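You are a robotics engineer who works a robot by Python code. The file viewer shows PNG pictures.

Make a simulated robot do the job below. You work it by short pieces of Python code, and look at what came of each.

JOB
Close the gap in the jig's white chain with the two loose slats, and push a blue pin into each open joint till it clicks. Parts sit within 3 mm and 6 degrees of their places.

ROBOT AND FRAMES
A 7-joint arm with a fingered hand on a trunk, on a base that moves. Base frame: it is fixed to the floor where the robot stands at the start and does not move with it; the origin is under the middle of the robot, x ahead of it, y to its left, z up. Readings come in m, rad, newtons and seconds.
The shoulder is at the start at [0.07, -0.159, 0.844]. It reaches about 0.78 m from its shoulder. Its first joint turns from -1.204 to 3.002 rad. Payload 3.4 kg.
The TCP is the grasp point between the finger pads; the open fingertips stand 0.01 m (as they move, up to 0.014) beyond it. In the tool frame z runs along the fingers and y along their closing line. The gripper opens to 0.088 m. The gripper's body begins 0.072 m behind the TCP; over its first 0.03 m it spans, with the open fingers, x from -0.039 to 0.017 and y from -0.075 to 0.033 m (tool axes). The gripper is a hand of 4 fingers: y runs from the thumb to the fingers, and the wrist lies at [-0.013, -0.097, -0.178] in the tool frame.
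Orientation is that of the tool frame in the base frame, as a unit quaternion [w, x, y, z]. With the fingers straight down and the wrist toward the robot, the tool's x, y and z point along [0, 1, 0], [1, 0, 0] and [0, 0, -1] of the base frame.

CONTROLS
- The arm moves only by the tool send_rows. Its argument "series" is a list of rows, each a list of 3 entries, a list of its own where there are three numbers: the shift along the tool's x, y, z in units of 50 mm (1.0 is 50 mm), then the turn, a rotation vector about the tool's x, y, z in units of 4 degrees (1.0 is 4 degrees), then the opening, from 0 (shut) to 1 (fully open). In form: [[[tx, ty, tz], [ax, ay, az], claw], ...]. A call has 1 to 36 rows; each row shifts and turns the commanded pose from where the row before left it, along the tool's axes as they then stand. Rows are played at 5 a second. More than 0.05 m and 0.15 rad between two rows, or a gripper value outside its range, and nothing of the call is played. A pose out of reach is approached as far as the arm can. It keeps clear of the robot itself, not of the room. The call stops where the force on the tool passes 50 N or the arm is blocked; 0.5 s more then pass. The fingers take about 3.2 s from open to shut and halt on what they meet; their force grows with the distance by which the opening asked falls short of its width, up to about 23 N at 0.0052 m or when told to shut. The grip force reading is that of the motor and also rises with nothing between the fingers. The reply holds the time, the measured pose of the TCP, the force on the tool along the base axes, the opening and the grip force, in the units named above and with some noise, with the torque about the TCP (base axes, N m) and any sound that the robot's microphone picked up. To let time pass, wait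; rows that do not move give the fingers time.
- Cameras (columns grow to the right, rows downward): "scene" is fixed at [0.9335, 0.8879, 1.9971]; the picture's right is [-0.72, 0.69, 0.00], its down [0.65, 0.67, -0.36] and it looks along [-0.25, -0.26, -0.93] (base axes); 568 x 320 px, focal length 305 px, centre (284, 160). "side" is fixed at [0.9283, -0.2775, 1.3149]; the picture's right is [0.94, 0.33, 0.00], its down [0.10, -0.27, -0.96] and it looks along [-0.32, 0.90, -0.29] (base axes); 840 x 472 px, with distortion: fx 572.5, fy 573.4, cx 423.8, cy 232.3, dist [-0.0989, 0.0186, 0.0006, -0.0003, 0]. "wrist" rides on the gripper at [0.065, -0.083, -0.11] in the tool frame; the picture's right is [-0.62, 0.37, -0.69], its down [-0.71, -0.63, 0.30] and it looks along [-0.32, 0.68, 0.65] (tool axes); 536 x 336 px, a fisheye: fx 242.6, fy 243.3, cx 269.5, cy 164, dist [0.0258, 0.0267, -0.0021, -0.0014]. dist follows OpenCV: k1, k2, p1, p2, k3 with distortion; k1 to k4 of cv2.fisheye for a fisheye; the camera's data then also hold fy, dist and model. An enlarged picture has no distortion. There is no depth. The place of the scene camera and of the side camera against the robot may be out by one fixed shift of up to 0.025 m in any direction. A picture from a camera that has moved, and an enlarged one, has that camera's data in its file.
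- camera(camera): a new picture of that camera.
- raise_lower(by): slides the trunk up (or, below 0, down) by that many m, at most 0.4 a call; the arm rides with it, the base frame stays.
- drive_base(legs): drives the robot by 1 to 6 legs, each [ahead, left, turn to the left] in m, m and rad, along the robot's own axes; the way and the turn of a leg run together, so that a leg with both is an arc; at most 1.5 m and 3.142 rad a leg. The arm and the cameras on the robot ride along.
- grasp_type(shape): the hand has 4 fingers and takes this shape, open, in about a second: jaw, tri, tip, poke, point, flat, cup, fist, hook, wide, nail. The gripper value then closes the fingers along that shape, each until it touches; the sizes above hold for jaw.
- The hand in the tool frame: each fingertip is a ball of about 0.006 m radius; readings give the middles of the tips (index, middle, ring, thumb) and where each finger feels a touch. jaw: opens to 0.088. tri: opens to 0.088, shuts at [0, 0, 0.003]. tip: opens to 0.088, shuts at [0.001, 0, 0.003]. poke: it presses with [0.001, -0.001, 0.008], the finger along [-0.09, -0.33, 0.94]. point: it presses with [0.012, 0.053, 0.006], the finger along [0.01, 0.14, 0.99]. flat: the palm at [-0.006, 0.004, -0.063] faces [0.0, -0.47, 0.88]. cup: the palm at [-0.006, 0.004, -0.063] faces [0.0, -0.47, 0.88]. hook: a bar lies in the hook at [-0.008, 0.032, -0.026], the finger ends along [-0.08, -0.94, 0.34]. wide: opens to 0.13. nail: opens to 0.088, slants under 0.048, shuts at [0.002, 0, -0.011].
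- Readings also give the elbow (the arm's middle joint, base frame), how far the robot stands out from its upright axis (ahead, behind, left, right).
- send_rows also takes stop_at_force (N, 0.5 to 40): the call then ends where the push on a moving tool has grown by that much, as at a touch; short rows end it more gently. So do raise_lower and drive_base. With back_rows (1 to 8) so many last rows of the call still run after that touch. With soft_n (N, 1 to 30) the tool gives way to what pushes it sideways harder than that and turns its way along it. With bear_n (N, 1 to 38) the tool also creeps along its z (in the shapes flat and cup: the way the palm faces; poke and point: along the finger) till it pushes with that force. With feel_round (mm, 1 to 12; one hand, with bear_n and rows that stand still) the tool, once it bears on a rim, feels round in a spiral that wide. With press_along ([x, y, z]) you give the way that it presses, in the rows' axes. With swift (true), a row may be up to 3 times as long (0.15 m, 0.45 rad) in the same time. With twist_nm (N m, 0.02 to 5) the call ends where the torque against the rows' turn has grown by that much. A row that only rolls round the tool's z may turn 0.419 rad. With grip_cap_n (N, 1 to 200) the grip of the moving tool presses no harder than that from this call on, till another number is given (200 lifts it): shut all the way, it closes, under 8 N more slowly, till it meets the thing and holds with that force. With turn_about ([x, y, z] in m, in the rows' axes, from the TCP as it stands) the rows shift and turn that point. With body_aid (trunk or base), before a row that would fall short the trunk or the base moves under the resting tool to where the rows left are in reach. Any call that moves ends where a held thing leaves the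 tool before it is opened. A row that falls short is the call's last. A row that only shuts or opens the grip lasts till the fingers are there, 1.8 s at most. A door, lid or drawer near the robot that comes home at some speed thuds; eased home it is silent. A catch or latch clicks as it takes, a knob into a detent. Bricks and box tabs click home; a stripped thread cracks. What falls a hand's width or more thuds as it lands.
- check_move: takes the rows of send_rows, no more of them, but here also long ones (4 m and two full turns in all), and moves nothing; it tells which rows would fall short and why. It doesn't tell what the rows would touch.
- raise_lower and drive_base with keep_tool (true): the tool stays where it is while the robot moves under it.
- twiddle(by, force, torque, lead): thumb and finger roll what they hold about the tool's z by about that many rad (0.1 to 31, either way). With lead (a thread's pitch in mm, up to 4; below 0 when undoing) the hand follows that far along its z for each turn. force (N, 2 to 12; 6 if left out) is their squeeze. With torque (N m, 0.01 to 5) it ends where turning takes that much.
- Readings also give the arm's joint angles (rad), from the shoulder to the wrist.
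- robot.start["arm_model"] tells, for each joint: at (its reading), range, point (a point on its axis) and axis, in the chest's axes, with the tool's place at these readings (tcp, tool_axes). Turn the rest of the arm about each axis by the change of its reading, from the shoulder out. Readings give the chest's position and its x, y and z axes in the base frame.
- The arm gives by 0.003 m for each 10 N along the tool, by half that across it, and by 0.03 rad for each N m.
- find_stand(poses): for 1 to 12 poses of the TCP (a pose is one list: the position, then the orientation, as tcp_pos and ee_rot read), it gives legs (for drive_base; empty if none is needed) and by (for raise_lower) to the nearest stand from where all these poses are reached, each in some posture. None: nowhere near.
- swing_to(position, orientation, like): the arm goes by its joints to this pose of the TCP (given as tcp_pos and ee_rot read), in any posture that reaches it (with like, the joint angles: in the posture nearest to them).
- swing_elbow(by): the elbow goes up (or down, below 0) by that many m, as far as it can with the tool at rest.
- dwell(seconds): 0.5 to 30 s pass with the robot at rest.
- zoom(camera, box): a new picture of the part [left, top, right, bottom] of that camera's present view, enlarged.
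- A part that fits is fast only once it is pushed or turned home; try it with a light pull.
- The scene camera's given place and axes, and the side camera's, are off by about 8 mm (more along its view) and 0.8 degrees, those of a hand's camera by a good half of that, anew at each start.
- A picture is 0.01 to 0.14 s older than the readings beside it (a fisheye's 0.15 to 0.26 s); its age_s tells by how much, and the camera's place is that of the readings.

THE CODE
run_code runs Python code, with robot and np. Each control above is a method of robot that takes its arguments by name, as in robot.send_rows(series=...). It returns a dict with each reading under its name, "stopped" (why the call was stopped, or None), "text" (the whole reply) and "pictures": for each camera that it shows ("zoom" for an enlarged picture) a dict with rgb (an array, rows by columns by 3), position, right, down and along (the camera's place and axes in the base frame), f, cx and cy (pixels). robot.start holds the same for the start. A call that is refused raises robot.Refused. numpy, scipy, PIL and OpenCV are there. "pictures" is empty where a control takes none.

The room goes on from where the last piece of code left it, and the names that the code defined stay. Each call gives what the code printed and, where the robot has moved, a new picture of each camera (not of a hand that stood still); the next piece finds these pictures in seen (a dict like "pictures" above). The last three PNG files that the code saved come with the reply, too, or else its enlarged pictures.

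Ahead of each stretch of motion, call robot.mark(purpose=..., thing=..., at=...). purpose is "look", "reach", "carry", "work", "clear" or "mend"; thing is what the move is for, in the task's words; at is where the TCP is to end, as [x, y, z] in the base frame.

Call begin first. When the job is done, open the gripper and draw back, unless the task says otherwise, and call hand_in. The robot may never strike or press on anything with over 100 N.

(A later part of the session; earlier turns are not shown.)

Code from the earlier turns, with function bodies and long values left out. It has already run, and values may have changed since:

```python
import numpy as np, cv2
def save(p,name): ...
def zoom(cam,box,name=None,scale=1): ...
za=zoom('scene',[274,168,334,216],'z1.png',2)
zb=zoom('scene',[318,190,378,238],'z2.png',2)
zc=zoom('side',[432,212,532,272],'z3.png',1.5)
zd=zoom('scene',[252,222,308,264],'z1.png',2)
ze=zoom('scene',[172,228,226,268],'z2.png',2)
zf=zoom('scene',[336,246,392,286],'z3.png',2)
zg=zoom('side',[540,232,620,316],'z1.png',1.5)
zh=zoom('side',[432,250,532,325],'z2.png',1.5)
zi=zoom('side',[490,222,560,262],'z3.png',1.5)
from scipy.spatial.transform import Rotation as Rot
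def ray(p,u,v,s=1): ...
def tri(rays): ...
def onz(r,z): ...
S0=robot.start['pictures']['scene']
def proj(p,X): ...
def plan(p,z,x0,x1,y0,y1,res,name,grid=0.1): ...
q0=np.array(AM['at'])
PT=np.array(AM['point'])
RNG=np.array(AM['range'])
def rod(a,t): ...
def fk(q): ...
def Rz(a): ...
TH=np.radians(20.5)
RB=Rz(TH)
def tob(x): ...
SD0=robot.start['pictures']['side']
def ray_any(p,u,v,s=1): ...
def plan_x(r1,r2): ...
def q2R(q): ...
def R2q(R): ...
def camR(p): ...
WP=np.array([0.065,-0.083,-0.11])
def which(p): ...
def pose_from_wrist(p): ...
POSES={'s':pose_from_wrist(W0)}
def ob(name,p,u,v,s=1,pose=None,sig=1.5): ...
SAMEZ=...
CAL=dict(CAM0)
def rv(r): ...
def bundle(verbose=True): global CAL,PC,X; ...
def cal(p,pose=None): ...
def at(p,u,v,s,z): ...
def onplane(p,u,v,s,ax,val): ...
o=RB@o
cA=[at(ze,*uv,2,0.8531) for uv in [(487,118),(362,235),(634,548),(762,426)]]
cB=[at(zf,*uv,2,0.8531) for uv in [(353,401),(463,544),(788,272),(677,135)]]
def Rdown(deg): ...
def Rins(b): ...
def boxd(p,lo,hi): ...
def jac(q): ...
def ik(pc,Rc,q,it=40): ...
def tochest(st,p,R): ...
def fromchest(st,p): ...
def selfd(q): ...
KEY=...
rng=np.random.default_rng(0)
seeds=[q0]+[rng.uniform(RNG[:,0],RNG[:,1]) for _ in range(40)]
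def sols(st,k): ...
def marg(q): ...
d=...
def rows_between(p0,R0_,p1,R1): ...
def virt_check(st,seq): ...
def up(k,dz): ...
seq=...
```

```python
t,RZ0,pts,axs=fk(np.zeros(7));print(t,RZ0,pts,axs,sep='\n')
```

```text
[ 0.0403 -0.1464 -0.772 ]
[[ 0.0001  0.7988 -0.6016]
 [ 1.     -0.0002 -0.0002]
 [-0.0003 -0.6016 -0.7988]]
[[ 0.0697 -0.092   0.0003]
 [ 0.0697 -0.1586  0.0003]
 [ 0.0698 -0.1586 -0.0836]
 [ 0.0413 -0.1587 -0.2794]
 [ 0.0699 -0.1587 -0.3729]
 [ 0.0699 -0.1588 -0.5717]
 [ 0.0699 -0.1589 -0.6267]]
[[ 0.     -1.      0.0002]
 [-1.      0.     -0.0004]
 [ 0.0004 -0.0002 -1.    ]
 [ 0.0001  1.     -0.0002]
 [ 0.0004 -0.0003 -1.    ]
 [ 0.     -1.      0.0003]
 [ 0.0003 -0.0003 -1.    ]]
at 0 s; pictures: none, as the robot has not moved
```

```python
from scipy.optimize import brentq
from scipy.spatial.transform import Slerp
import warnings;warnings.filterwarnings('ignore')
SH=PT[1];E0=pts[3]-SH;F0=pts[5]-pts[3];WT=RZ0.T@(pts[5]-t);print(WT)
PSI=np.radians(np.arange(-60,181,6.))
q4s=np.linspace(0.21,2.8,300);ds=np.array([np.linalg.norm(E0+rod([0,1.,0],a)@F0) for a in q4s])
def aik(pc,Rc,br):
    w=pc+Rc@WT-SH;d=np.linalg.norm(w)
    if d>ds[0] or d<ds[-1]: return None
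    q4=np.interp(-d,-ds,q4s);Re=rod([0,1.,0],q4);w0=E0+Re@F0;n0=w0/np.linalg.norm(w0)
    e0=np.cross(n0,[0,1.,0]);e0/=np.linalg.norm(e0);M0=np.stack([n0,e0,np.cross(n0,e0)],1)
    n=w/d;upv=np.array([0,0,1.])-n*n[2];upv/=np.linalg.norm(upv);rt=np.cross(n,upv)
    e=np.cos(PSI)[:,None]*upv+np.sin(PSI)[:,None]*rt
    M=np.stack([np.broadcast_to(n,e.shape),e,np.cross(n,e)],2);Rs_=M@M0.T
    a=-Rot.from_matrix(Rs_).as_euler('YXZ');wrap=lambda x,c:(x-c+np.pi)%(2*np.pi)+c-np.pi
    a[:,0]=wrap(a[:,0],0.9)
    Rw=np.transpose(Rs_@Re,(0,2,1))@Rc@RZ0.T
    b=-Rot.from_matrix(Rw).as_euler('ZYZ')
    if br>0: b=np.stack([wrap(b[:,0]+np.pi,0),-b[:,1],wrap(b[:,2]+np.pi,0)],1)
    Q=np.concatenate([a,np.full((len(PSI),1),q4),b],1)
    return Q,SH+Rs_@E0,SH+w
def score(st,p,R,br):
    pc,Rc=tochest(st,p,R);r=aik(pc,Rc,br)
    if r is None: return np.full(len(PSI),-9.),None
    Q,El,W=r
    m=np.minimum(Q-RNG[:,0],RNG[:,1]-Q).min(1)
    m=np.minimum(m,np.minimum(Q[:,3]-0.3,(1.57-Q[:,1])+0.15))
    s=np.linspace(0,1,6)[None,:,None];L=El[:,None]+s*(W-El[:,None])
    H=np.concatenate([W+s[0]*(pc-W),[pc+Rc@WP]])
    f=lambda L:np.minimum(boxd(L,[-0.02,-0.085,-0.14],[0.13,0.085,0.35]),boxd(L,[-0.2,-0.1,-1],[-0.03,0.1,0.3]))
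    sd=np.minimum(f(L).min(1),f(H).min())-0.045
    Eb=fromchest(st,El);td=boxd(Eb,[0.71,-1,0.8],[1.4,0.84,0.89])-0.05
    return np.minimum(m,np.minimum(sd*6,td*6)),Q
def interp(a,b,n):
    sl=Slerp([0,1],Rot.from_matrix([a[1],b[1]]));return [(np.array(a[0])*(1-s)+np.array(b[0])*s,sl(s).as_matrix()) for s in np.linspace(0,1,n)]
import itertools
def best(poses,stands,n=6):
    out=[]
    for st in stands:
        for br in (1,-1):
            S=[]
            for p,R in poses:
                s=score(st,p,R,br)[0];S.append(s)
                if s.max()<0.05:break
            S=np.array(S);m=S.min(0);out.append((round(m.max(),2),round(S.max(1).min(),2),st,br,round(np.degrees(PSI[m.argmax()])),int((m>0.05).sum()*6)))
    for br in (1,-1):
        for o in sorted([o for o in out if o[3]==br],reverse=True)[:n]: print(o)
    return out
slat=[KEY['B'],KEY['A'],KEY['pl1'],up('B',0.12),up('A',0.12),up('pl1',0.07)]
o1=best(slat,itertools.product([0.46,0.5,0.54],[0.18,0.22,0.26],[45,60,75,90],[1.05,1.1,1.15,1.2]))
for yaw in (0,45):
  for b in (35,50):
    print('pins',yaw,b)
    pins=[([1.091,0.49,1.02],Rdown(yaw)),([0.745,0.505,0.911],Rins(b)),([1.091,0.41,0.952],Rdown(yaw)),([0.745,0.581,0.911],Rins(b)),([0.83,0.505,0.911],Rins(b))]
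    o2=best(pins,itertools.product([0.38,0.42,0.46,0.5,0.54],[0.,0.06,0.12,0.18,0.24],[30,50,70,90],[1.1,1.2]),3)
```

```text
[-0.0125 -0.0968 -0.1778]
(np.float64(0.3), np.float64(0.35), (0.46, 0.22, 90, 1.2), 1, -60, 36)
(np.float64(0.29), np.float64(0.31), (0.46, 0.26, 75, 1.2), 1, -48, 36)
(np.float64(0.29), np.float64(0.29), (0.5, 0.18, 90, 1.2), 1, -60, 36)
(np.float64(0.29), np.float64(0.29), (0.5, 0.18, 90, 1.15), 1, -48, 36)
(np.float64(0.28), np.float64(0.28), (0.46, 0.26, 90, 1.2), 1, -60, 30)
(np.float64(0.28), np.float64(0.28), (0.46, 0.26, 90, 1.15), 1, -60, 24)
(np.float64(0.35), np.float64(0.35), (0.46, 0.22, 90, 1.2), -1, -60, 36)
(np.float64(0.35), np.float64(0.35), (0.46, 0.22, 90, 1.15), -1, -60, 36)
(np.float64(0.34), np.float64(0.34), (0.46, 0.22, 90, 1.1), -1, -60, 36)
(np.float64(0.33), np.float64(0.35), (0.46, 0.22, 90, 1.05), -1, -60, 30)
(np.float64(0.31), np.float64(0.31), (0.46, 0.26, 75, 1.2), -1, -42, 72)
(np.float64(0.3), np.float64(0.3), (0.46, 0.26, 75, 1.15), -1, -36, 66)
pins 0 35
(np.float64(0.51), np.float64(0.55), (0.42, 0.06, 90, 1.2), 1, 12, 72)
(np.float64(0.42), np.float64(0.5), (0.46, 0.06, 90, 1.2), 1, 12, 60)
(np.float64(0.4), np.float64(0.4), (0.38, 0.12, 90, 1.2), 1, 6, 42)
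(np.float64(0.48), np.float64(0.51), (0.5, 0.0, 90, 1.2), -1, 30, 78)
(np.float64(0.45), np.float64(0.54), (0.42, 0.06, 90, 1.2), -1, 6, 72)
(np.float64(0.43), np.float64(0.43), (0.46, 0.0, 90, 1.2), -1, 18, 78)
pins 0 50
(np.float64(0.42), np.float64(0.42), (0.38, 0.12, 90, 1.2), 1, 6, 42)
(np.float64(0.36), np.float64(0.41), (0.42, 0.12, 90, 1.2), 1, 0, 42)
(np.float64(0.36), np.float64(0.36), (0.38, 0.18, 70, 1.2), 1, 18, 54)
(np.float64(0.51), np.float64(0.58), (0.42, 0.06, 90, 1.2), -1, 12, 78)
(np.float64(0.48), np.float64(0.54), (0.5, 0.0, 90, 1.2), -1, 30, 90)
(np.float64(0.43), np.float64(0.49), (0.42, 0.12, 70, 1.2), -1, 36, 72)
pins 45 35
(np.float64(0.33), np.float64(0.36), (0.46, 0.12, 70, 1.2), 1, 36, 54)
(np.float64(0.32), np.float64(0.4), (0.38, 0.12, 90, 1.2), 1, -12, 36)
(np.float64(0.29), np.float64(0.3), (0.54, 0.0, 90, 1.2), 1, 18, 36)
(np.float64(0.42), np.float64(0.57), (0.46, 0.0, 90, 1.2), -1, 18, 66)
(np.float64(0.41), np.float64(0.54), (0.42, 0.06, 90, 1.2), -1, 6, 54)
(np.float64(0.37), np.float64(0.43), (0.46, 0.06, 70, 1.1), -1, 42, 66)
pins 45 50
(np.float64(0.31), np.float64(0.42), (0.38, 0.12, 90, 1.2), 1, -12, 30)
(np.float64(0.27), np.float64(0.41), (0.42, 0.12, 90, 1.2), 1, -6, 24)
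(np.float64(0.23), np.float64(0.23), (0.38, 0.18, 90, 1.2), 1, -12, 30)
(np.float64(0.43), np.float64(0.49), (0.42, 0.12, 70, 1.2), -1, 36, 72)
(np.float64(0.42), np.float64(0.63), (0.46, 0.0, 90, 1.2), -1, 18, 66)
(np.float64(0.41), np.float64(0.63), (0.42, 0.06, 90, 1.2), -1, 6, 54)
at 0 s; pictures: none, as the robot has not moved
```

```python
def showmap(st,path,brs=(1,-1)):
    print(st,'psi -60..180 step 6; col 10 = elbow up, 25 = elbow right')
    for p,R in path:
        line=''
        for br in brs:
            s,Q=score(st,p,R,br)
            line+=''.join(('.' if x<0 else ('s' if abs(Q[i,5])<0.25 else str(min(9,int(x*10))))) for i,x in enumerate(s))+' | '
        print(line,np.round(p,2))
st1=(0.50,0.21,80,1.17)
showmap(st1,[KEY['A']]+interp(up('A',0.12),up('pl1',0.07),6)+[KEY['pl1']]+interp(up('pl1',0.07),up('B',0.12),5)+[KEY['B']])
st2=(0.44,0.08,80,1.2)
showmap(st2,interp(([1.091,0.41,1.02],Rdown(10)),([0.745,0.505,0.99],Rins(38)),8)+interp(([0.745,0.505,0.911],Rins(38)),([0.83,0.581,0.911],Rins(38)),3)+[([1.091,0.49,1.02],Rdown(10))])
for st in [(0.50,0.21,80,1.17)]:
    for br in (1,-1):
        for k in ('A','pl1','B'):
            s,Q=score(st,*KEY[k],br);print(br,k,Q[20],Q[25],fromchest(st,fk(Q[20])[2][3]))
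```

```text
(0.5, 0.21, 80, 1.17) psi -60..180 step 6; col 10 = elbow up, 25 = elbow right
66666ssssss................01234433221111 | 88777ssssss................0122110....... |  [1.23 0.19 0.88]
4443320......................012343332110 | 9876543210...................012210...... |  [1.23 0.19 1.  ]
66665432ss...................012332210... | 66665432ss...................012332100... |  [1.16 0.26 1.  ]
4444443210...................01322100...0 | 4444443210...................01343211000. |  [1.09 0.33 1.  ]
2222222210...................121100...... | 2222222210...................122222100... |  [1.03 0.39 1.  ]
22222222210.................01000........ | 22222222210.................022222110.... |  [0.96 0.46 1.  ]
011222222110...............00.......0.... | 011222222110...............0222111000.... |  [0.89 0.52 1.  ]
12222222222211s...........0.......0...... | 12222222222210............021100000...... |  [0.89 0.52 0.93]
011222222110...............00.......0.... | 011222222110...............0222111000.... |  [0.89 0.52 1.  ]
111233443221ss............110............ | 111233443221sss...........110............ |  [0.93 0.58 1.  ]
122334454433s.s.01111112221.............. | 122334454433ssss11111112221.............. |  [0.96 0.64 1.  ]
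233344556631...012233333332220........... | 233344556655554444555554444420........... |  [1.  0.7 1. ]
4445555431.....00112222222221110......... | 44455666666666666666666666665320......... |  [1.03 0.76 1.  ]
55555555420....0112222222222111.......... | 5555555555555555555555555555321.......... |  [1.03 0.76 0.88]
(0.44, 0.08, 80, 1.2) psi -60..180 step 6; col 10 = elbow up, 25 = elbow right
2110..0..24433322111000021..............0 | 55566766554433322111000021............... |  [1.09 0.41 1.02]
333s..ss554433322222222322............... | 333sssss554433322222222322............... |  [1.04 0.42 1.02]
1ss.sss55544443333334443332.............. | 1ssssss55544443333334443332.............. |  [0.99 0.44 1.01]
..sss233455554444555544332210............ | ..sss23345555444455554433210............. |  [0.94 0.45 1.01]
....00123455555555543322111000........... | ....00123455555555543322110.............. |  [0.89 0.46 1.  ]
......0123444444443322110000...0......... | ......01234444444433221100............... |  [0.84 0.48 1.  ]
.......001234444433211000.....0000....... | .......001234444433211000......000....... |  [0.79 0.49 0.99]
.........01234444322110........00110..... | .........012344443221100.......00110..... |  [0.74 0.5  0.99]
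.........012234443322110...001111100..... | .........012234443322110......011100..... |  [0.74 0.5  0.91]
........012344544322100...001233210...... | ........012344554432110.......01210...... |  [0.79 0.54 0.91]
......011234443322110....001233210....... | ......01123445544322100.......0110....... |  [0.83 0.58 0.91]
.0011...0135666666666555444521........... | 556667787776666666666555444521........... |  [1.09 0.49 1.02]
1 A [-1.8367  1.0545 -1.8962  1.3639  1.099   0.7848 -1.7551] [-1.261   0.9299 -1.9781  1.3639  0.8258  1.0496 -1.9861] [0.9014 0.0953 1.1916]
1 pl1 [ 3.6148  1.1556 -0.9472  2.2357  1.3038  0.3903 -2.6933] [-1.3195  1.2119 -2.0065  2.2357  1.2481  0.8338 -2.9256] [0.9249 0.1785 1.2595]
1 B [ 1.6051  0.8794  0.9835  0.8778  1.698   0.5488 -2.7195] [ 1.2488  0.9271  1.7384  0.8778  1.2479  0.7637 -2.7544] [0.8999 0.4104 1.1614]
-1 A [-1.8367  1.0545 -1.8962  1.3639 -2.0425 -0.7848  1.3865] [-1.261   0.9299 -1.9781  1.3639 -2.3158 -1.0496  1.1555] [0.9014 0.0953 1.1916]
-1 pl1 [ 3.6148  1.1556 -0.9472  2.2357 -1.8378 -0.3903  0.4483] [-1.3195  1.2119 -2.0065  2.2357 -1.8935 -0.8338  0.216 ] [0.9249 0.1785 1.2595]
-1 B [ 1.6051  0.8794  0.9835  0.8778 -1.4436 -0.5488  0.4221] [ 1.2488  0.9271  1.7384  0.8778 -1.8937 -0.7637  0.3872] [0.8999 0.4104 1.1614]
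at 0 s; pictures: none, as the robot has not moved
```

```python
def best2(poses,stands,n=5):
    out=[]
    for st in stands:
        for br in (1,-1):
            m=np.where(PSI>=0,9.,-9.)
            for p,R in poses:
                s,Q=score(st,p,R,br)
                if Q is not None: s=np.minimum(s,np.abs(Q[:,5]))
                m=np.minimum(m,s)
                if m.max()<0.05:break
            out.append((float(round(m.max(),2)),st,br,round(np.degrees(PSI[m.argmax()])),int((m>0.05).sum()*6)))
    for br in (1,-1):
        for o in sorted([o for o in out if o[2]==br],reverse=True)[:n]: print(o)
pl2=([0.892,0.562,0.927],Rdown(90))
print('B');best2([KEY['B'],pl2,up('B',0.12),([0.892,0.562,1.0],Rdown(90))],itertools.product([0.46,0.5,0.54,0.58],[0.18,0.22,0.26],[45,60,75,90],[1.1,1.15,1.2]))
print('all slats');best2(slat,itertools.product([0.5,0.54,0.58],[0.22,0.25,0.28],[35,45,60],[1.1,1.15,1.2]))
pins=[([1.091,0.49,1.02],Rdown(10)),([0.745,0.505,0.911],Rins(38)),([1.091,0.41,0.952],Rdown(10)),([0.745,0.581,0.911],Rins(38)),([0.83,0.505,0.911],Rins(38))]
print('A+pins');best2([KEY['A'],KEY['pl1'],up('A',0.12),up('pl1',0.07)]+pins,itertools.product([0.42,0.46,0.5,0.54],[0.04,0.08,0.12,0.16,0.2],[30,45,60,75],[1.1,1.15,1.2]))
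```

```text
B
(0.33, (0.58, 0.26, 45, 1.2), 1, 48, 126)
(0.33, (0.58, 0.26, 45, 1.15), 1, 48, 120)
(0.33, (0.58, 0.26, 45, 1.1), 1, 54, 96)
(0.3, (0.58, 0.22, 60, 1.15), 1, 48, 102)
(0.3, (0.54, 0.22, 60, 1.15), 1, 72, 84)
(0.39, (0.54, 0.22, 60, 1.15), -1, 60, 108)
(0.38, (0.54, 0.22, 60, 1.1), -1, 66, 114)
(0.37, (0.5, 0.26, 60, 1.2), -1, 66, 84)
(0.37, (0.5, 0.26, 60, 1.15), -1, 78, 102)
(0.36, (0.54, 0.26, 45, 1.1), -1, 48, 132)
all slats
(0.26, (0.58, 0.28, 35, 1.15), 1, 78, 72)
(0.25, (0.58, 0.28, 35, 1.2), 1, 90, 72)
(0.25, (0.58, 0.28, 35, 1.1), 1, 84, 42)
(0.14, (0.58, 0.28, 45, 1.2), 1, 18, 24)
(0.13, (0.58, 0.25, 45, 1.2), 1, 30, 30)
(0.26, (0.58, 0.28, 35, 1.15), -1, 78, 60)
(0.25, (0.58, 0.28, 35, 1.2), -1, 90, 54)
(0.25, (0.58, 0.28, 35, 1.1), -1, 84, 66)
(0.19, (0.5, 0.28, 45, 1.15), -1, 0, 84)
(0.18, (0.5, 0.28, 45, 1.1), -1, 90, 72)
A+pins
(0.27, (0.42, 0.16, 60, 1.15), 1, 42, 18)
(0.27, (0.42, 0.12, 75, 1.15), 1, 12, 30)
(0.26, (0.42, 0.12, 75, 1.2), 1, 18, 42)
(0.26, (0.42, 0.08, 75, 1.15), 1, 12, 48)
(0.25, (0.42, 0.2, 60, 1.15), 1, 42, 30)
(0.38, (0.42, 0.12, 60, 1.1), -1, 42, 66)
(0.33, (0.42, 0.16, 60, 1.1), -1, 42, 60)
(0.32, (0.42, 0.12, 60, 1.15), -1, 42, 54)
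(0.32, (0.42, 0.08, 75, 1.15), -1, 18, 72)
(0.31, (0.42, 0.08, 75, 1.1), -1, 18, 78)
at 0 s; pictures: none, as the robot has not moved
```

```python
seq=[up('A',0.12),KEY['A'],up('A',0.10),up('pl1',0.06),KEY['pl1'],up('pl1',0.06),up('B',0.11),KEY['B'],up('B',0.11),([0.892,0.562,0.99],Rdown(90)),pl2]
for st in [(0.56,0.28,38,1.14),(0.54,0.28,42,1.14),(0.58,0.28,35,1.15)]:
    showmap(st,[KEY['A']]+interp(up('A',0.10),up('pl1',0.06),6)+[KEY['pl1']]+interp(up('pl1',0.06),up('B',0.11),4)+[KEY['B']])
    print(virt_check(st,seq)['would fall short'])
```

```text
(0.56, 0.28, 38, 1.14) psi -60..180 step 6; col 10 = elbow up, 25 = elbow right
2334sssssss655554444433221............... | 2334sss.sss655554444433221............... |  [1.23 0.19 0.88]
223331...s33322211111112222.............. | 223344ssss33322211111112222.............. |  [1.23 0.19 0.98]
0001223ssssss11000....................... | 0001223ssssss11000....................... |  [1.16 0.26 0.98]
....01222sssss00.........1............... | ....01222ss.ss00.........1............... |  [1.09 0.33 0.98]
.....00111ssssss000001111110............. | .....00111ssssss000001111110............. |  [1.03 0.39 0.98]
......00011ssssss1111111111110........... | ......00011ssssss1111111111110........... |  [0.96 0.46 0.99]
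.........011ss..s2222222222222110........ | .........011sssss2222222222222210........ |  [0.89 0.52 0.99]
.......012222sssss222222222221100........ | .......012222sssss222222222222210........ |  [0.89 0.52 0.93]
.........011ss..s2222222222222110........ | .........011sssss2222222222222210........ |  [0.89 0.52 0.99]
.......0012ss..s3444444444333221100...... | .......0012sssss5666666666665432100...... |  [0.94 0.6  0.99]
........011...0233444444443332221100..... | ........0112334556677778888765432100..... |  [0.99 0.68 0.99]
..............0111222222222222111000..... | .........001112233334444444444333210..... |  [1.03 0.76 0.99]
.............00122223333322222111000..... | .........000111222333334444443333210..... |  [1.03 0.76 0.88]
Traceback (most recent call last):
  File "code17", line 5, in <module>
    print(virt_check(st,seq)['would fall short'])
          ~~~~~~~~~~~~~~~~~~^^^^^^^^^^^^^^^^^^^^
KeyError: 'would fall short'
at 0 s; pictures: scene, wrist, side
```

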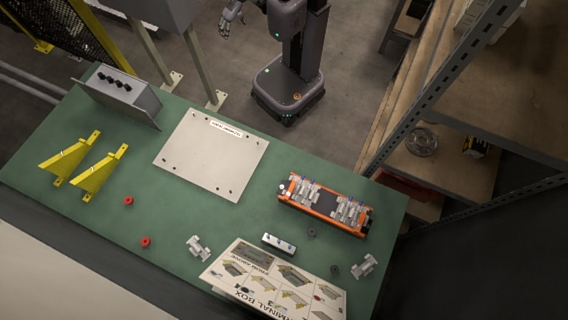

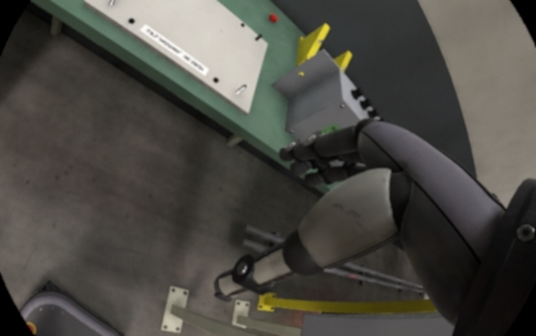

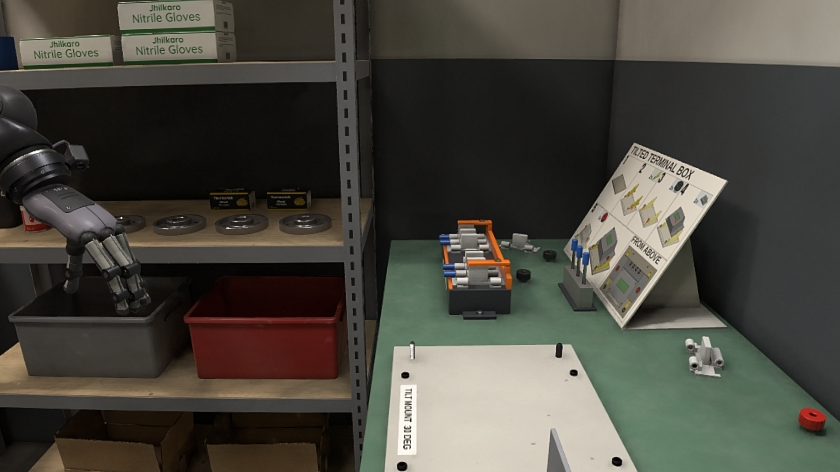

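```python
st=(0.57,0.28,36,1.14)
p_ride=fromchest(st,[0.442,0.122,1.0746-1.14]);print(p_ride)
seq=[(p_ride,Rdown(36)),up('B',0.08),KEY['B'],up('B',0.12),([0.892,0.562,0.99],Rdown(90)),pl2,([0.892,0.562,0.99],Rdown(90)),up('A',0.10),KEY['A'],up('A',0.10),up('pl1',0.06),KEY['pl1']]
print(virt_check(st,seq)['text'])
def leg_to(cur,tgt):
    th=np.radians(tgt[2]-cur[2]);d=Rz(np.radians(cur[2])).T[:2,:2]@(np.array(tgt[:2])-cur[:2])
    M=np.array([[np.sin(th),-(1-np.cos(th))],[1-np.cos(th),np.sin(th)]])/th if abs(th)>1e-6 else np.eye(2)
    return [*map(float,np.linalg.solve(M,d)),float(th)]
def along_leg(cur,leg,s):
    th=leg[2]*s+1e-9;M=np.array([[np.sin(th),-(1-np.cos(th))],[1-np.cos(th),np.sin(th)]])/th
    return (*(np.array(cur[:2])+Rz(np.radians(cur[2]))[:2,:2]@M@np.array(leg[:2])*s),cur[2]+np.degrees(th),0)
cur=np.array([0,0,-20.5]);leg=leg_to(cur,st);print(leg)
for s in np.linspace(0,1,11):
    b=along_leg(cur,leg,s);c=fromchest(b,[0.358,0.186,0]);print(np.round(b,2),np.round(c,2),round(boxd(c,[-1,0.65,-1],[0.65,1.2,1]),3))
```

```text
[0.8559 0.6385 1.0746]
every row is in reach
fingertips at the last pose, as now bent (base frame): [[0.428, 0.051, 0.63], [0.44, 0.044, 0.629], [0.451, 0.035, 0.632], [0.373, -0.032, 0.631]]
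[0.6276762169650985, 0.20894082838289238, 0.9861110273767962]
[  0.    0.  -20.5   0. ] [0.4  0.05 0.  ] 0.601
[  0.07   0.   -14.85   0.  ] [0.46 0.09 0.  ] 0.561
[ 0.13  0.01 -9.2   0.  ] [0.51 0.13 0.  ] 0.515
[ 0.2   0.02 -3.55  0.  ] [0.57 0.19 0.  ] 0.465
[0.26 0.04 2.1  0.  ] [0.61 0.24 0.  ] 0.409
[0.32 0.07 7.75 0.  ] [0.65 0.3  0.  ] 0.349
[ 0.38  0.1  13.4   0.  ] [0.68 0.36 0.  ] 0.288
[ 0.43  0.14 19.05  0.  ] [0.71 0.43 0.  ] 0.228
[ 0.48  0.18 24.7   0.  ] [0.73 0.5  0.  ] 0.171
[ 0.53  0.23 30.35  0.  ] [0.74 0.57 0.  ] 0.124
[ 0.57  0.28 36.    0.  ] [0.75 0.64 0.  ] 0.101
at 0 s; pictures: scene, wrist, side
```

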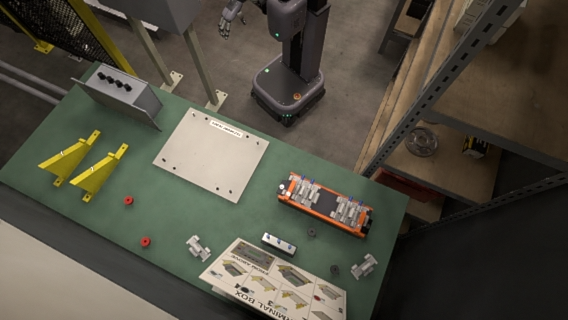

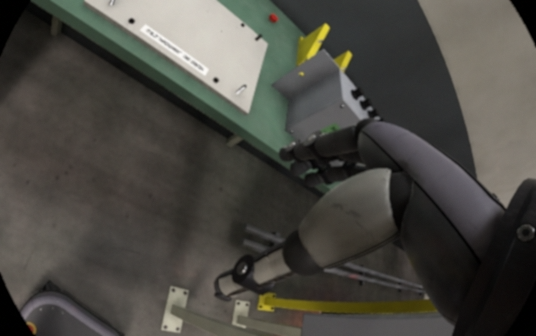

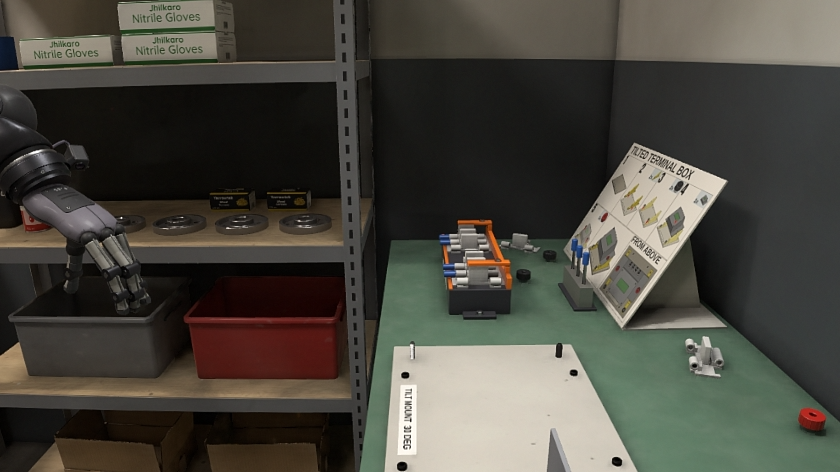

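```python
def mark(purpose,thing,pb): robot.mark(purpose=purpose,thing=thing,at=[float(x) for x in RB@np.array(pb)])
LAST=robot.start
def cur_pose(r=None):
    r=r or LAST;return tob(r['tcp_pos']),RB.T@q2R(r['ee_rot'])
def cur_stand(r=None):
    r=r or LAST;x,y,h=r['robot x, y, heading'];b=tob([x,y,0]);return (b[0],b[1],np.degrees(h-TH),r['chest position'][2])
def rep(r,full=False):
    global LAST;LAST=r
    if full: print(r['text']);return r
    p,R=cur_pose(r)
    print('t',r['time_s'],'stopped',r['stopped'],'p',p,'F',tob(r['contact_force']).round(1),'T',tob(r['ft_torque']).round(2),'w',r['width'],'g',r['grasp_force'])
    print('  y',R[:,1],'z',R[:,2],'q',r['joint angles'],'elb',tob(r['elbow']).round(2),'st',np.round(cur_stand(r),3))
    print('  tips',r['fingertips'],{k:v for k,v in r.items() if k not in robot.start})
    return r
mark('reach','far loose slat',p_ride)
r=rep(robot.raise_lower(by=0.297,keep_tool=True))
if r['stopped'] is None and r['chest position'][2]>1.1 and r['tcp_pos'][2]>1.05:
    r=rep(robot.drive_base(legs=[leg_to(np.array(cur_stand()),st)]))
    print(r['text'])
```

```text
t 4.8 stopped None p [ 0.4554 -0.0412  1.0735] F [ 0.3 -1.3  0.1] T [-0.01  0.    0.01] w 0.0877 g 0.0
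  y [ 0.9367 -0.3502 -0.0028] z [-0.0026  0.001  -1.    ] q [2.342, 0.127, 1.225, 1.805, 1.621, 1.222, -1.496] elb [ 0.2  -0.25  1.33] st [ -0.001  -0.002 -20.385   1.136]
  tips [[0.0045, 0.0493, 0.0016], [-0.0084, 0.0495, 0.0033], [-0.0233, 0.0501, 0.0002], [-0.0004, -0.0506, 0.0013]] {}
t 8.8 stopped None p [0.8613 0.6303 1.0753] F [-0.4  0.  -0.2] T [ 0.01 -0.01  0.  ] w 0.0877 g 0.0
  y [ 0.8186  0.5744 -0.0006] z [-0.0016  0.0012 -1.    ] q [2.342, 0.129, 1.225, 1.803, 1.621, 1.223, -1.497] elb [0.89 0.3  1.33] st [ 0.567  0.279 34.962  1.137]
  tips [[0.0045, 0.0493, 0.0016], [-0.0084, 0.0495, 0.0033], [-0.0233, 0.0501, 0.0002], [-0.0004, -0.0506, 0.0013]] {'cut short': 'leg 1'}
time_s: 8.8
tcp_pos: [0.586, 0.892, 1.0753]
ee_rot: [-0.001, 0.296, 0.955, 0.0]
contact_force: [-0.4, -0.1, -0.2]
ft_torque: [0.01, -0.01, 0.0]
width: 0.0877
grasp_force: 0.0
shape: jaw
fingertips: [[0.0045, 0.0493, 0.0016], [-0.0084, 0.0495, 0.0033], [-0.0233, 0.0501, 0.0002], [-0.0004, -0.0506, 0.0013]]
joint angles: [2.342, 0.129, 1.225, 1.803, 1.621, 1.223, -1.497]
elbow: [0.7309, 0.5969, 1.3271]
trunk travel left (down, up): [-0.761, 0.079]
robot x, y, heading: [0.4335, 0.4599, 0.968]
stands out: [0.506, 0.255, 0.261, 0.245]
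chest position: [0.4373, 0.4602, 1.137]
chest axes: [[0.5659, 0.8245, -0.0009], [-0.8245, 0.5659, 0.0002], [0.0007, 0.0007, 1.0]]
cut short: leg 1
at 9 s; pictures: scene, wrist, side
```

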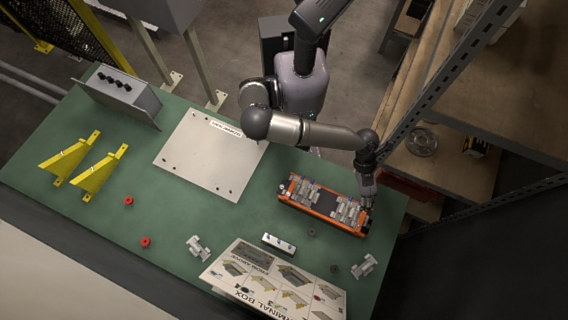

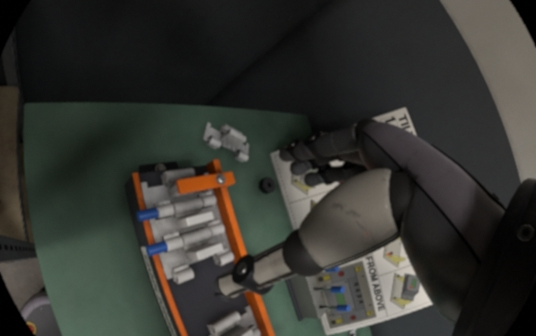

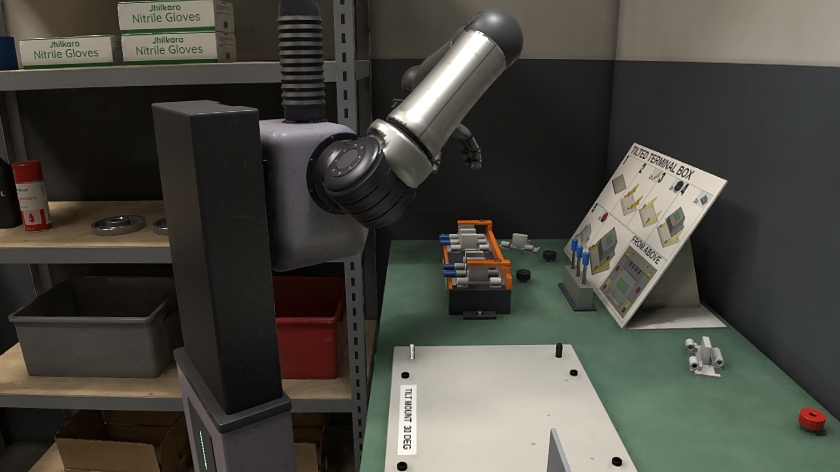

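```python
POSES['a']=pose_from_wrist(seen['wrist']);print(POSES['a'][0],LAST['tcp_pos'])
wa1=zoom('wrist',[130,160,250,290],'z1.png',2)
wa2=zoom('wrist',[195,110,285,200],'z2.png',2)
wa3=zoom('wrist',[285,245,365,325],'z3.png',2)
for w in (wa1,wa2,wa3): print(w['position'],w['along'],w['f'],w['cx'],w['cy'])
for w,ns in ((wa1,['boltfar','fin4','fin5']),(wa2,['finB','Bcorner','Bcorner2','nut2']),(wa3,['pin1','pin2','pin3'])):
    for n in ns: print(n,proj(cal(w),tob(X[n]))*2)
```

```text
[0.5847 0.8929 1.0745] [0.586, 0.892, 1.0753]
[0.4842 0.8612 1.1845] [ 0.6533  0.3797 -0.655 ] 824.7 590.0 14.9
[0.4842 0.8612 1.1845] [ 0.6533  0.3797 -0.655 ] 1388.9 445.9 322.6
[0.4842 0.8612 1.1845] [ 0.6533  0.3797 -0.655 ] 1164.5 -49.7 -401.9
boltfar [[845.7583 127.701 ]]
fin4 [[745.2276 652.5162]]
fin5 [[683.7667 410.9157]]
finB [[525.432  298.2085]]
Bcorner [[628.7755 593.4772]]
Bcorner2 [[651.0856 405.2125]]
nut2 [[888.2932 869.9037]]
pin1 [[773.4056 794.0159]]
pin2 [[684.9064 541.5373]]
pin3 [[602.4271 275.117 ]]
at 9 s; pictures: z1.png, z2.png, z3.png
```

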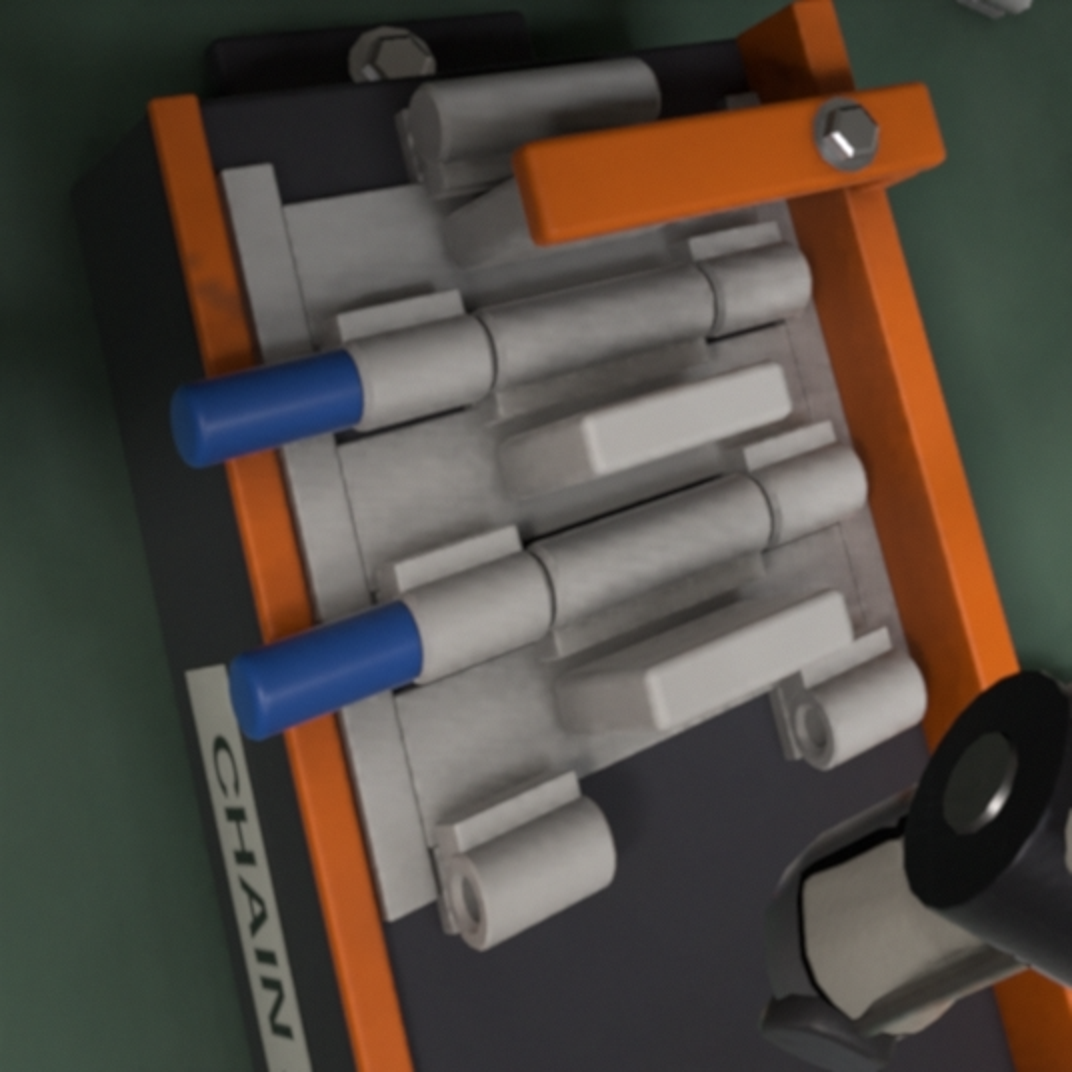

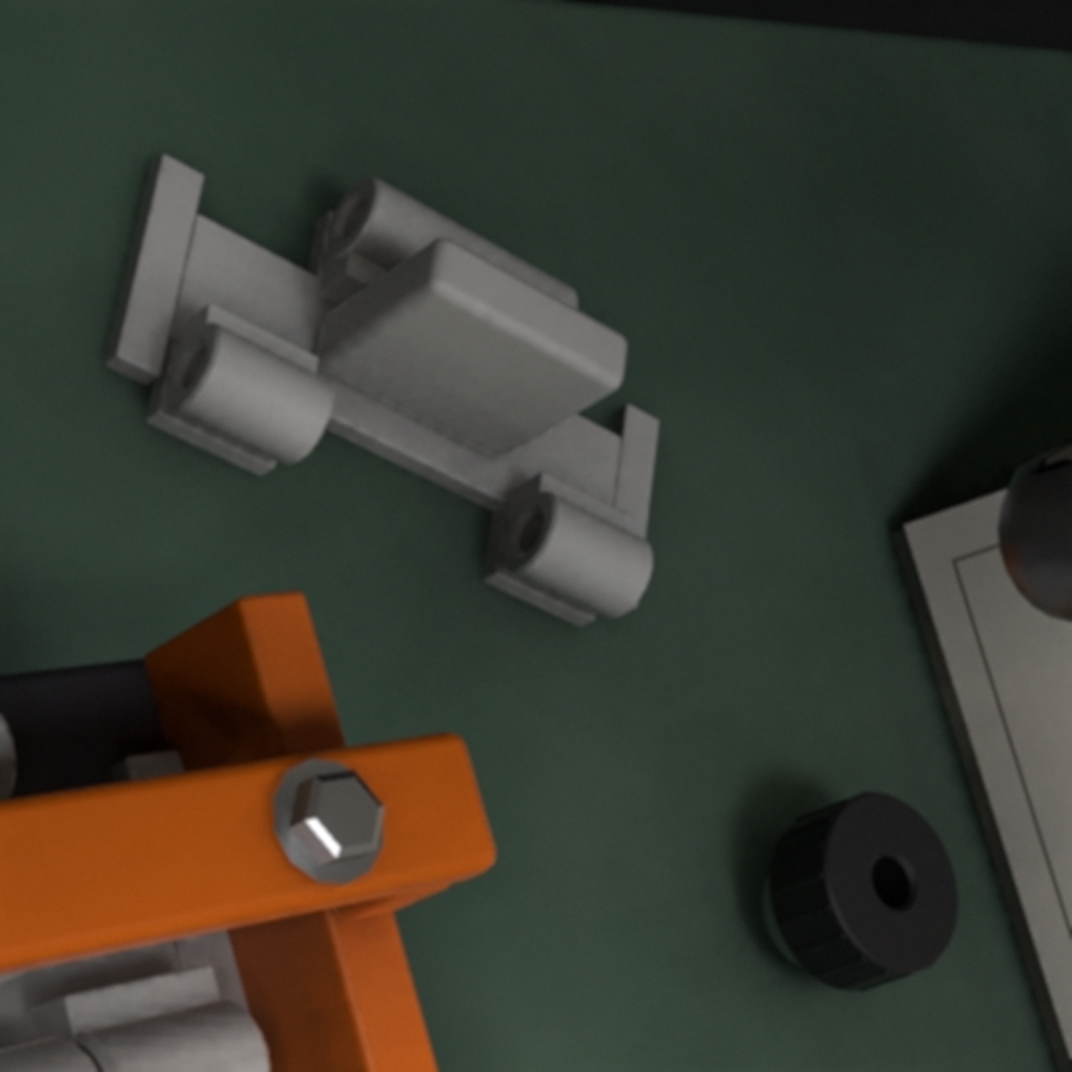

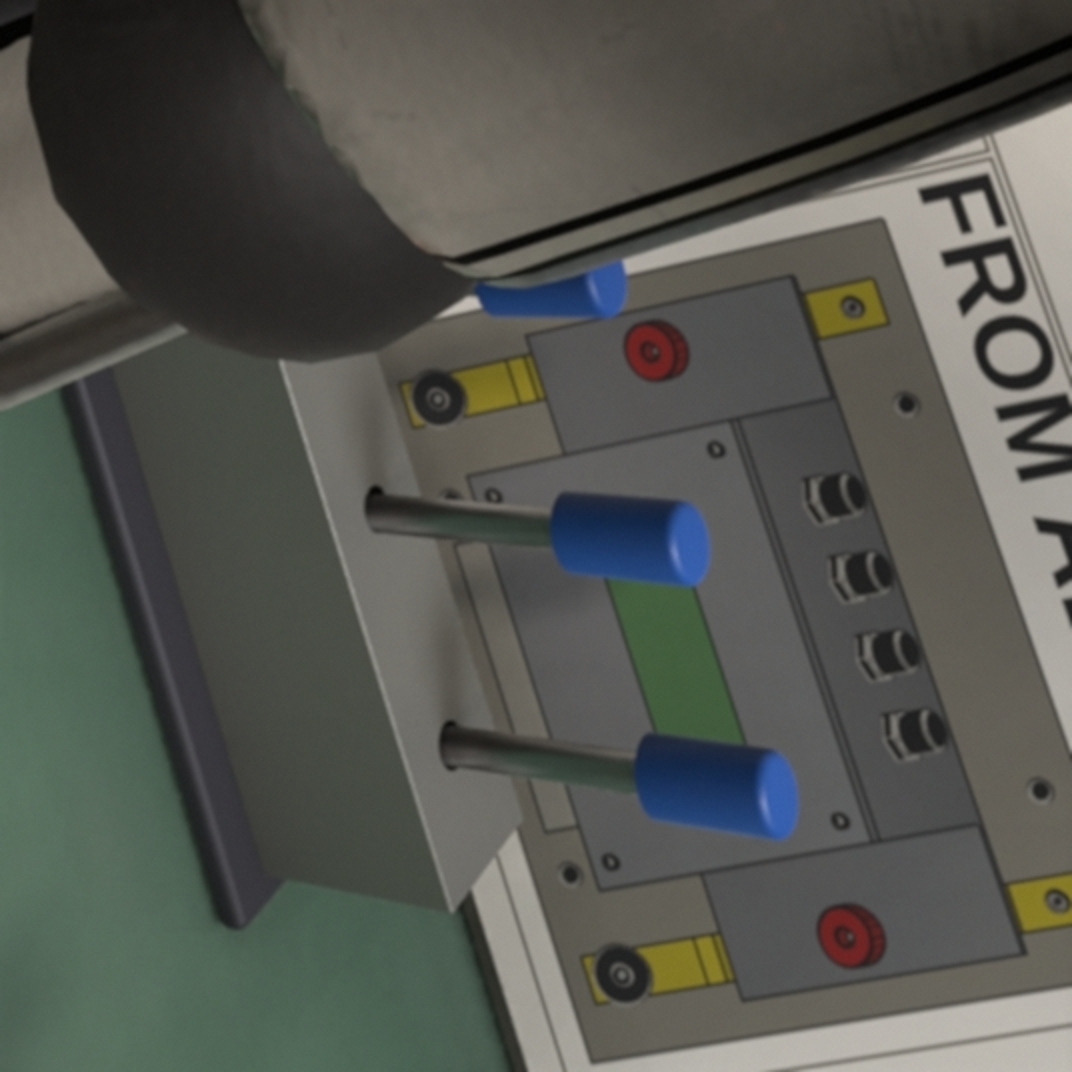

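```python
ob('boltfar',wa1,854,127,2,'a',2);ob('fin4',wa1,750,656,2,'a',3);ob('fin5',wa1,690,416,2,'a',3)
ob('boltfar',wa2,345,811,2,'a',2);ob('finB',wa2,532,312,2,'a',3);ob('Bcorner2',wa2,659,421,2,'a',2);ob('nut2',wa2,894,883,2,'a',2)
ob('Bcorner3',wa2,163,154,2,'a',2);ob('Bcorner3',zf,788,272,2);ob('Bcorner4',wa2,114,357,2,'a',2);ob('Bcorner4',zf,677,135,2);ob('Bcorner4',zi,161,425,1.5,sig=2)
ob('pin1',wa3,777,795,2,'a',2);ob('pin2',wa3,689,545,2,'a',2);ob('pin3',wa3,607,281,2,'a',3)
ob('hold_fr',wa3,450,911,2,'a',2);ob('hold_fr',zg,625,471,1.5);ob('hold_fr',zd,346,162,2)
ob('hold_br',wa3,521,826,2,'a',2);ob('hold_br',zg,743,469,1.5);ob('hold_br',zd,295,264,2)
ob('s4c',wa1,388,921,2,'a',2);ob('s4c',zb,466,82,2);ob('s4c',zc,217,464,1.5)
ob('s6c',wa1,223,171,2,'a',2);ob('s6c',zb,852,256,2)
ob('railend',wa1,149,100,2,'a',2);ob('railend',zb,903,253,2);ob('railend',zc,150,264,1.5)
SAMEZ[6]+=['Bcorner3','Bcorner4'];SAMEZ+=[['s4c','s6c'],['hold_fr','hold_br']]
bundle()
zp=zoom('scene',[340,165,392,212],'z1.png',2)
zq=zoom('side',[430,115,510,175],'z2.png',1.5)
p,R=POSES['a']
for z,s in ((zp,2),(zq,1.5)): print(proj(cal(z),tob(p+np.array(LAST['fingertips']+[X['T:screw1'],X['T:screw2']])@R.T))*s)
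```

```text
cost 22.701839247470186
[[ 0.0075  0.0083 -0.0012  0.0028  0.0044 -0.009 ]
 [ 0.0032  0.0093 -0.0128 -0.0045  0.0022  0.0028]
 [-0.0014  0.0031  0.0079 -0.0017  0.0053 -0.0035]
 [-0.     -0.      0.0001  0.0009 -0.0001  0.0004]
 [ 0.     -0.     -0.0001 -0.0002  0.0006 -0.0004]]
Acorner [1.2308 0.1404 0.8529] [0.0016 0.0013 0.0015]
Acorner2 [1.1964 0.1523 0.8528] [0.0016 0.0012 0.0014]
Bcorner [1.0684 0.7163 0.8529] [0.0015 0.0012 0.0015]
Bcorner2 [1.086  0.7481 0.8528] [0.0015 0.0012 0.0015]
Bcorner3 [1.002  0.7945 0.8529] [0.0014 0.0012 0.0015]
Bcorner4 [0.9845 0.7625 0.8528] [0.0014 0.0012 0.0014]
T:s_index [0.0048 0.0493 0.0016] [0.0006 0.0006 0.0006]
T:s_mid [-0.0089  0.0496  0.0033] [0.0006 0.0006 0.0006]
T:s_ring [-0.0233  0.05   -0.0001] [0.0006 0.0006 0.0006]
T:s_thumb [-0.0001 -0.0508  0.0014] [0.0006 0.0006 0.0006]
T:screw1 [-0.0237  0.0003 -0.0971] [0.0009 0.001  0.0008]
T:screw2 [ 0.001   0.0003 -0.0973] [0.0009 0.001  0.0008]
boltbase [0.8936 0.3654 0.8622] [0.0011 0.0009 0.0012]
boltfar [0.9311 0.6761 0.9464] [0.0013 0.001  0.0012]
boltnear [0.9297 0.4088 0.9465] [0.0012 0.001  0.0012]
fin2 [0.8937 0.447  0.935 ] [0.0011 0.0009 0.0011]
fin3 [0.8939 0.485  0.935 ] [0.0012 0.001  0.0011]
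fin4 [0.8942 0.5998 0.9349] [0.0012 0.001  0.0012]
fin5 [0.8945 0.6376 0.935 ] [0.0012 0.001  0.0012]
finA [1.2297 0.192  0.8845] [0.0016 0.0012 0.0014]
finB [1.0353 0.7553 0.8845] [0.0015 0.0012 0.0014]
hold_br [1.1065 0.3893 0.8951] [0.0014 0.001  0.0013]
hold_fr [1.0809 0.3899 0.895 ] [0.0014 0.001  0.0013]
nut1 [1.0043 0.5383 0.8711] [0.0013 0.0011 0.0014]
nut2 [1.0884 0.6612 0.8712] [0.0015 0.0011 0.0014]
pin1 [1.0936 0.4097 0.956 ] [0.0014 0.001  0.0013]
pin2 [1.0922 0.4486 0.956 ] [0.0014 0.001  0.0013]
pin3 [1.0939 0.4894 0.956 ] [0.0014 0.001  0.0013]
pl_bl [1.0268 0.238  0.8612] [0.0014 0.0013 0.0012]
pl_br [ 1.0244 -0.141   0.8613] [0.0018 0.0017 0.0012]
pl_fl [0.743  0.2392 0.8612] [0.0011 0.001  0.0012]
pl_fr [ 0.7431 -0.1382  0.8614] [0.0016 0.0013 0.0012]
railend [0.84   0.7072 0.9018] [0.0012 0.001  0.0012]
s4c [0.8464 0.5818 0.9029] [0.0011 0.0009 0.0012]
s6c [0.8472 0.6945 0.903 ] [0.0012 0.001  0.0012]
sc_bl [1.0074 0.1466 0.8657] [0.0013 0.0013 0.0012]
sc_br [ 1.0065 -0.0487  0.8656] [0.0014 0.0013 0.0012]
sc_fl [0.7621 0.1482 0.8656] [0.0011 0.001  0.0011]
sc_fr [ 0.761  -0.0473  0.8656] [0.0011 0.001  0.0011]
st_bl [0.9978 0.1999 0.8828] [0.0013 0.0012 0.0013]
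st_fl [0.7722 0.201  0.8877] [0.0011 0.0011 0.0012]
[[607.4474 585.787 ]
 [550.4637 598.1199]
 [490.5362 609.1833]
 [470.2104 173.0213]
 [537.4545 275.0624]
 [652.8809 255.0945]]
[[619.5989 598.7207]
 [665.4877 617.7408]
 [721.551  612.5913]
 [209.0042 662.391 ]
 [522.3465  94.5283]
 [433.6716  81.7568]]
at 9 s; pictures: z1.png, z2.png
```

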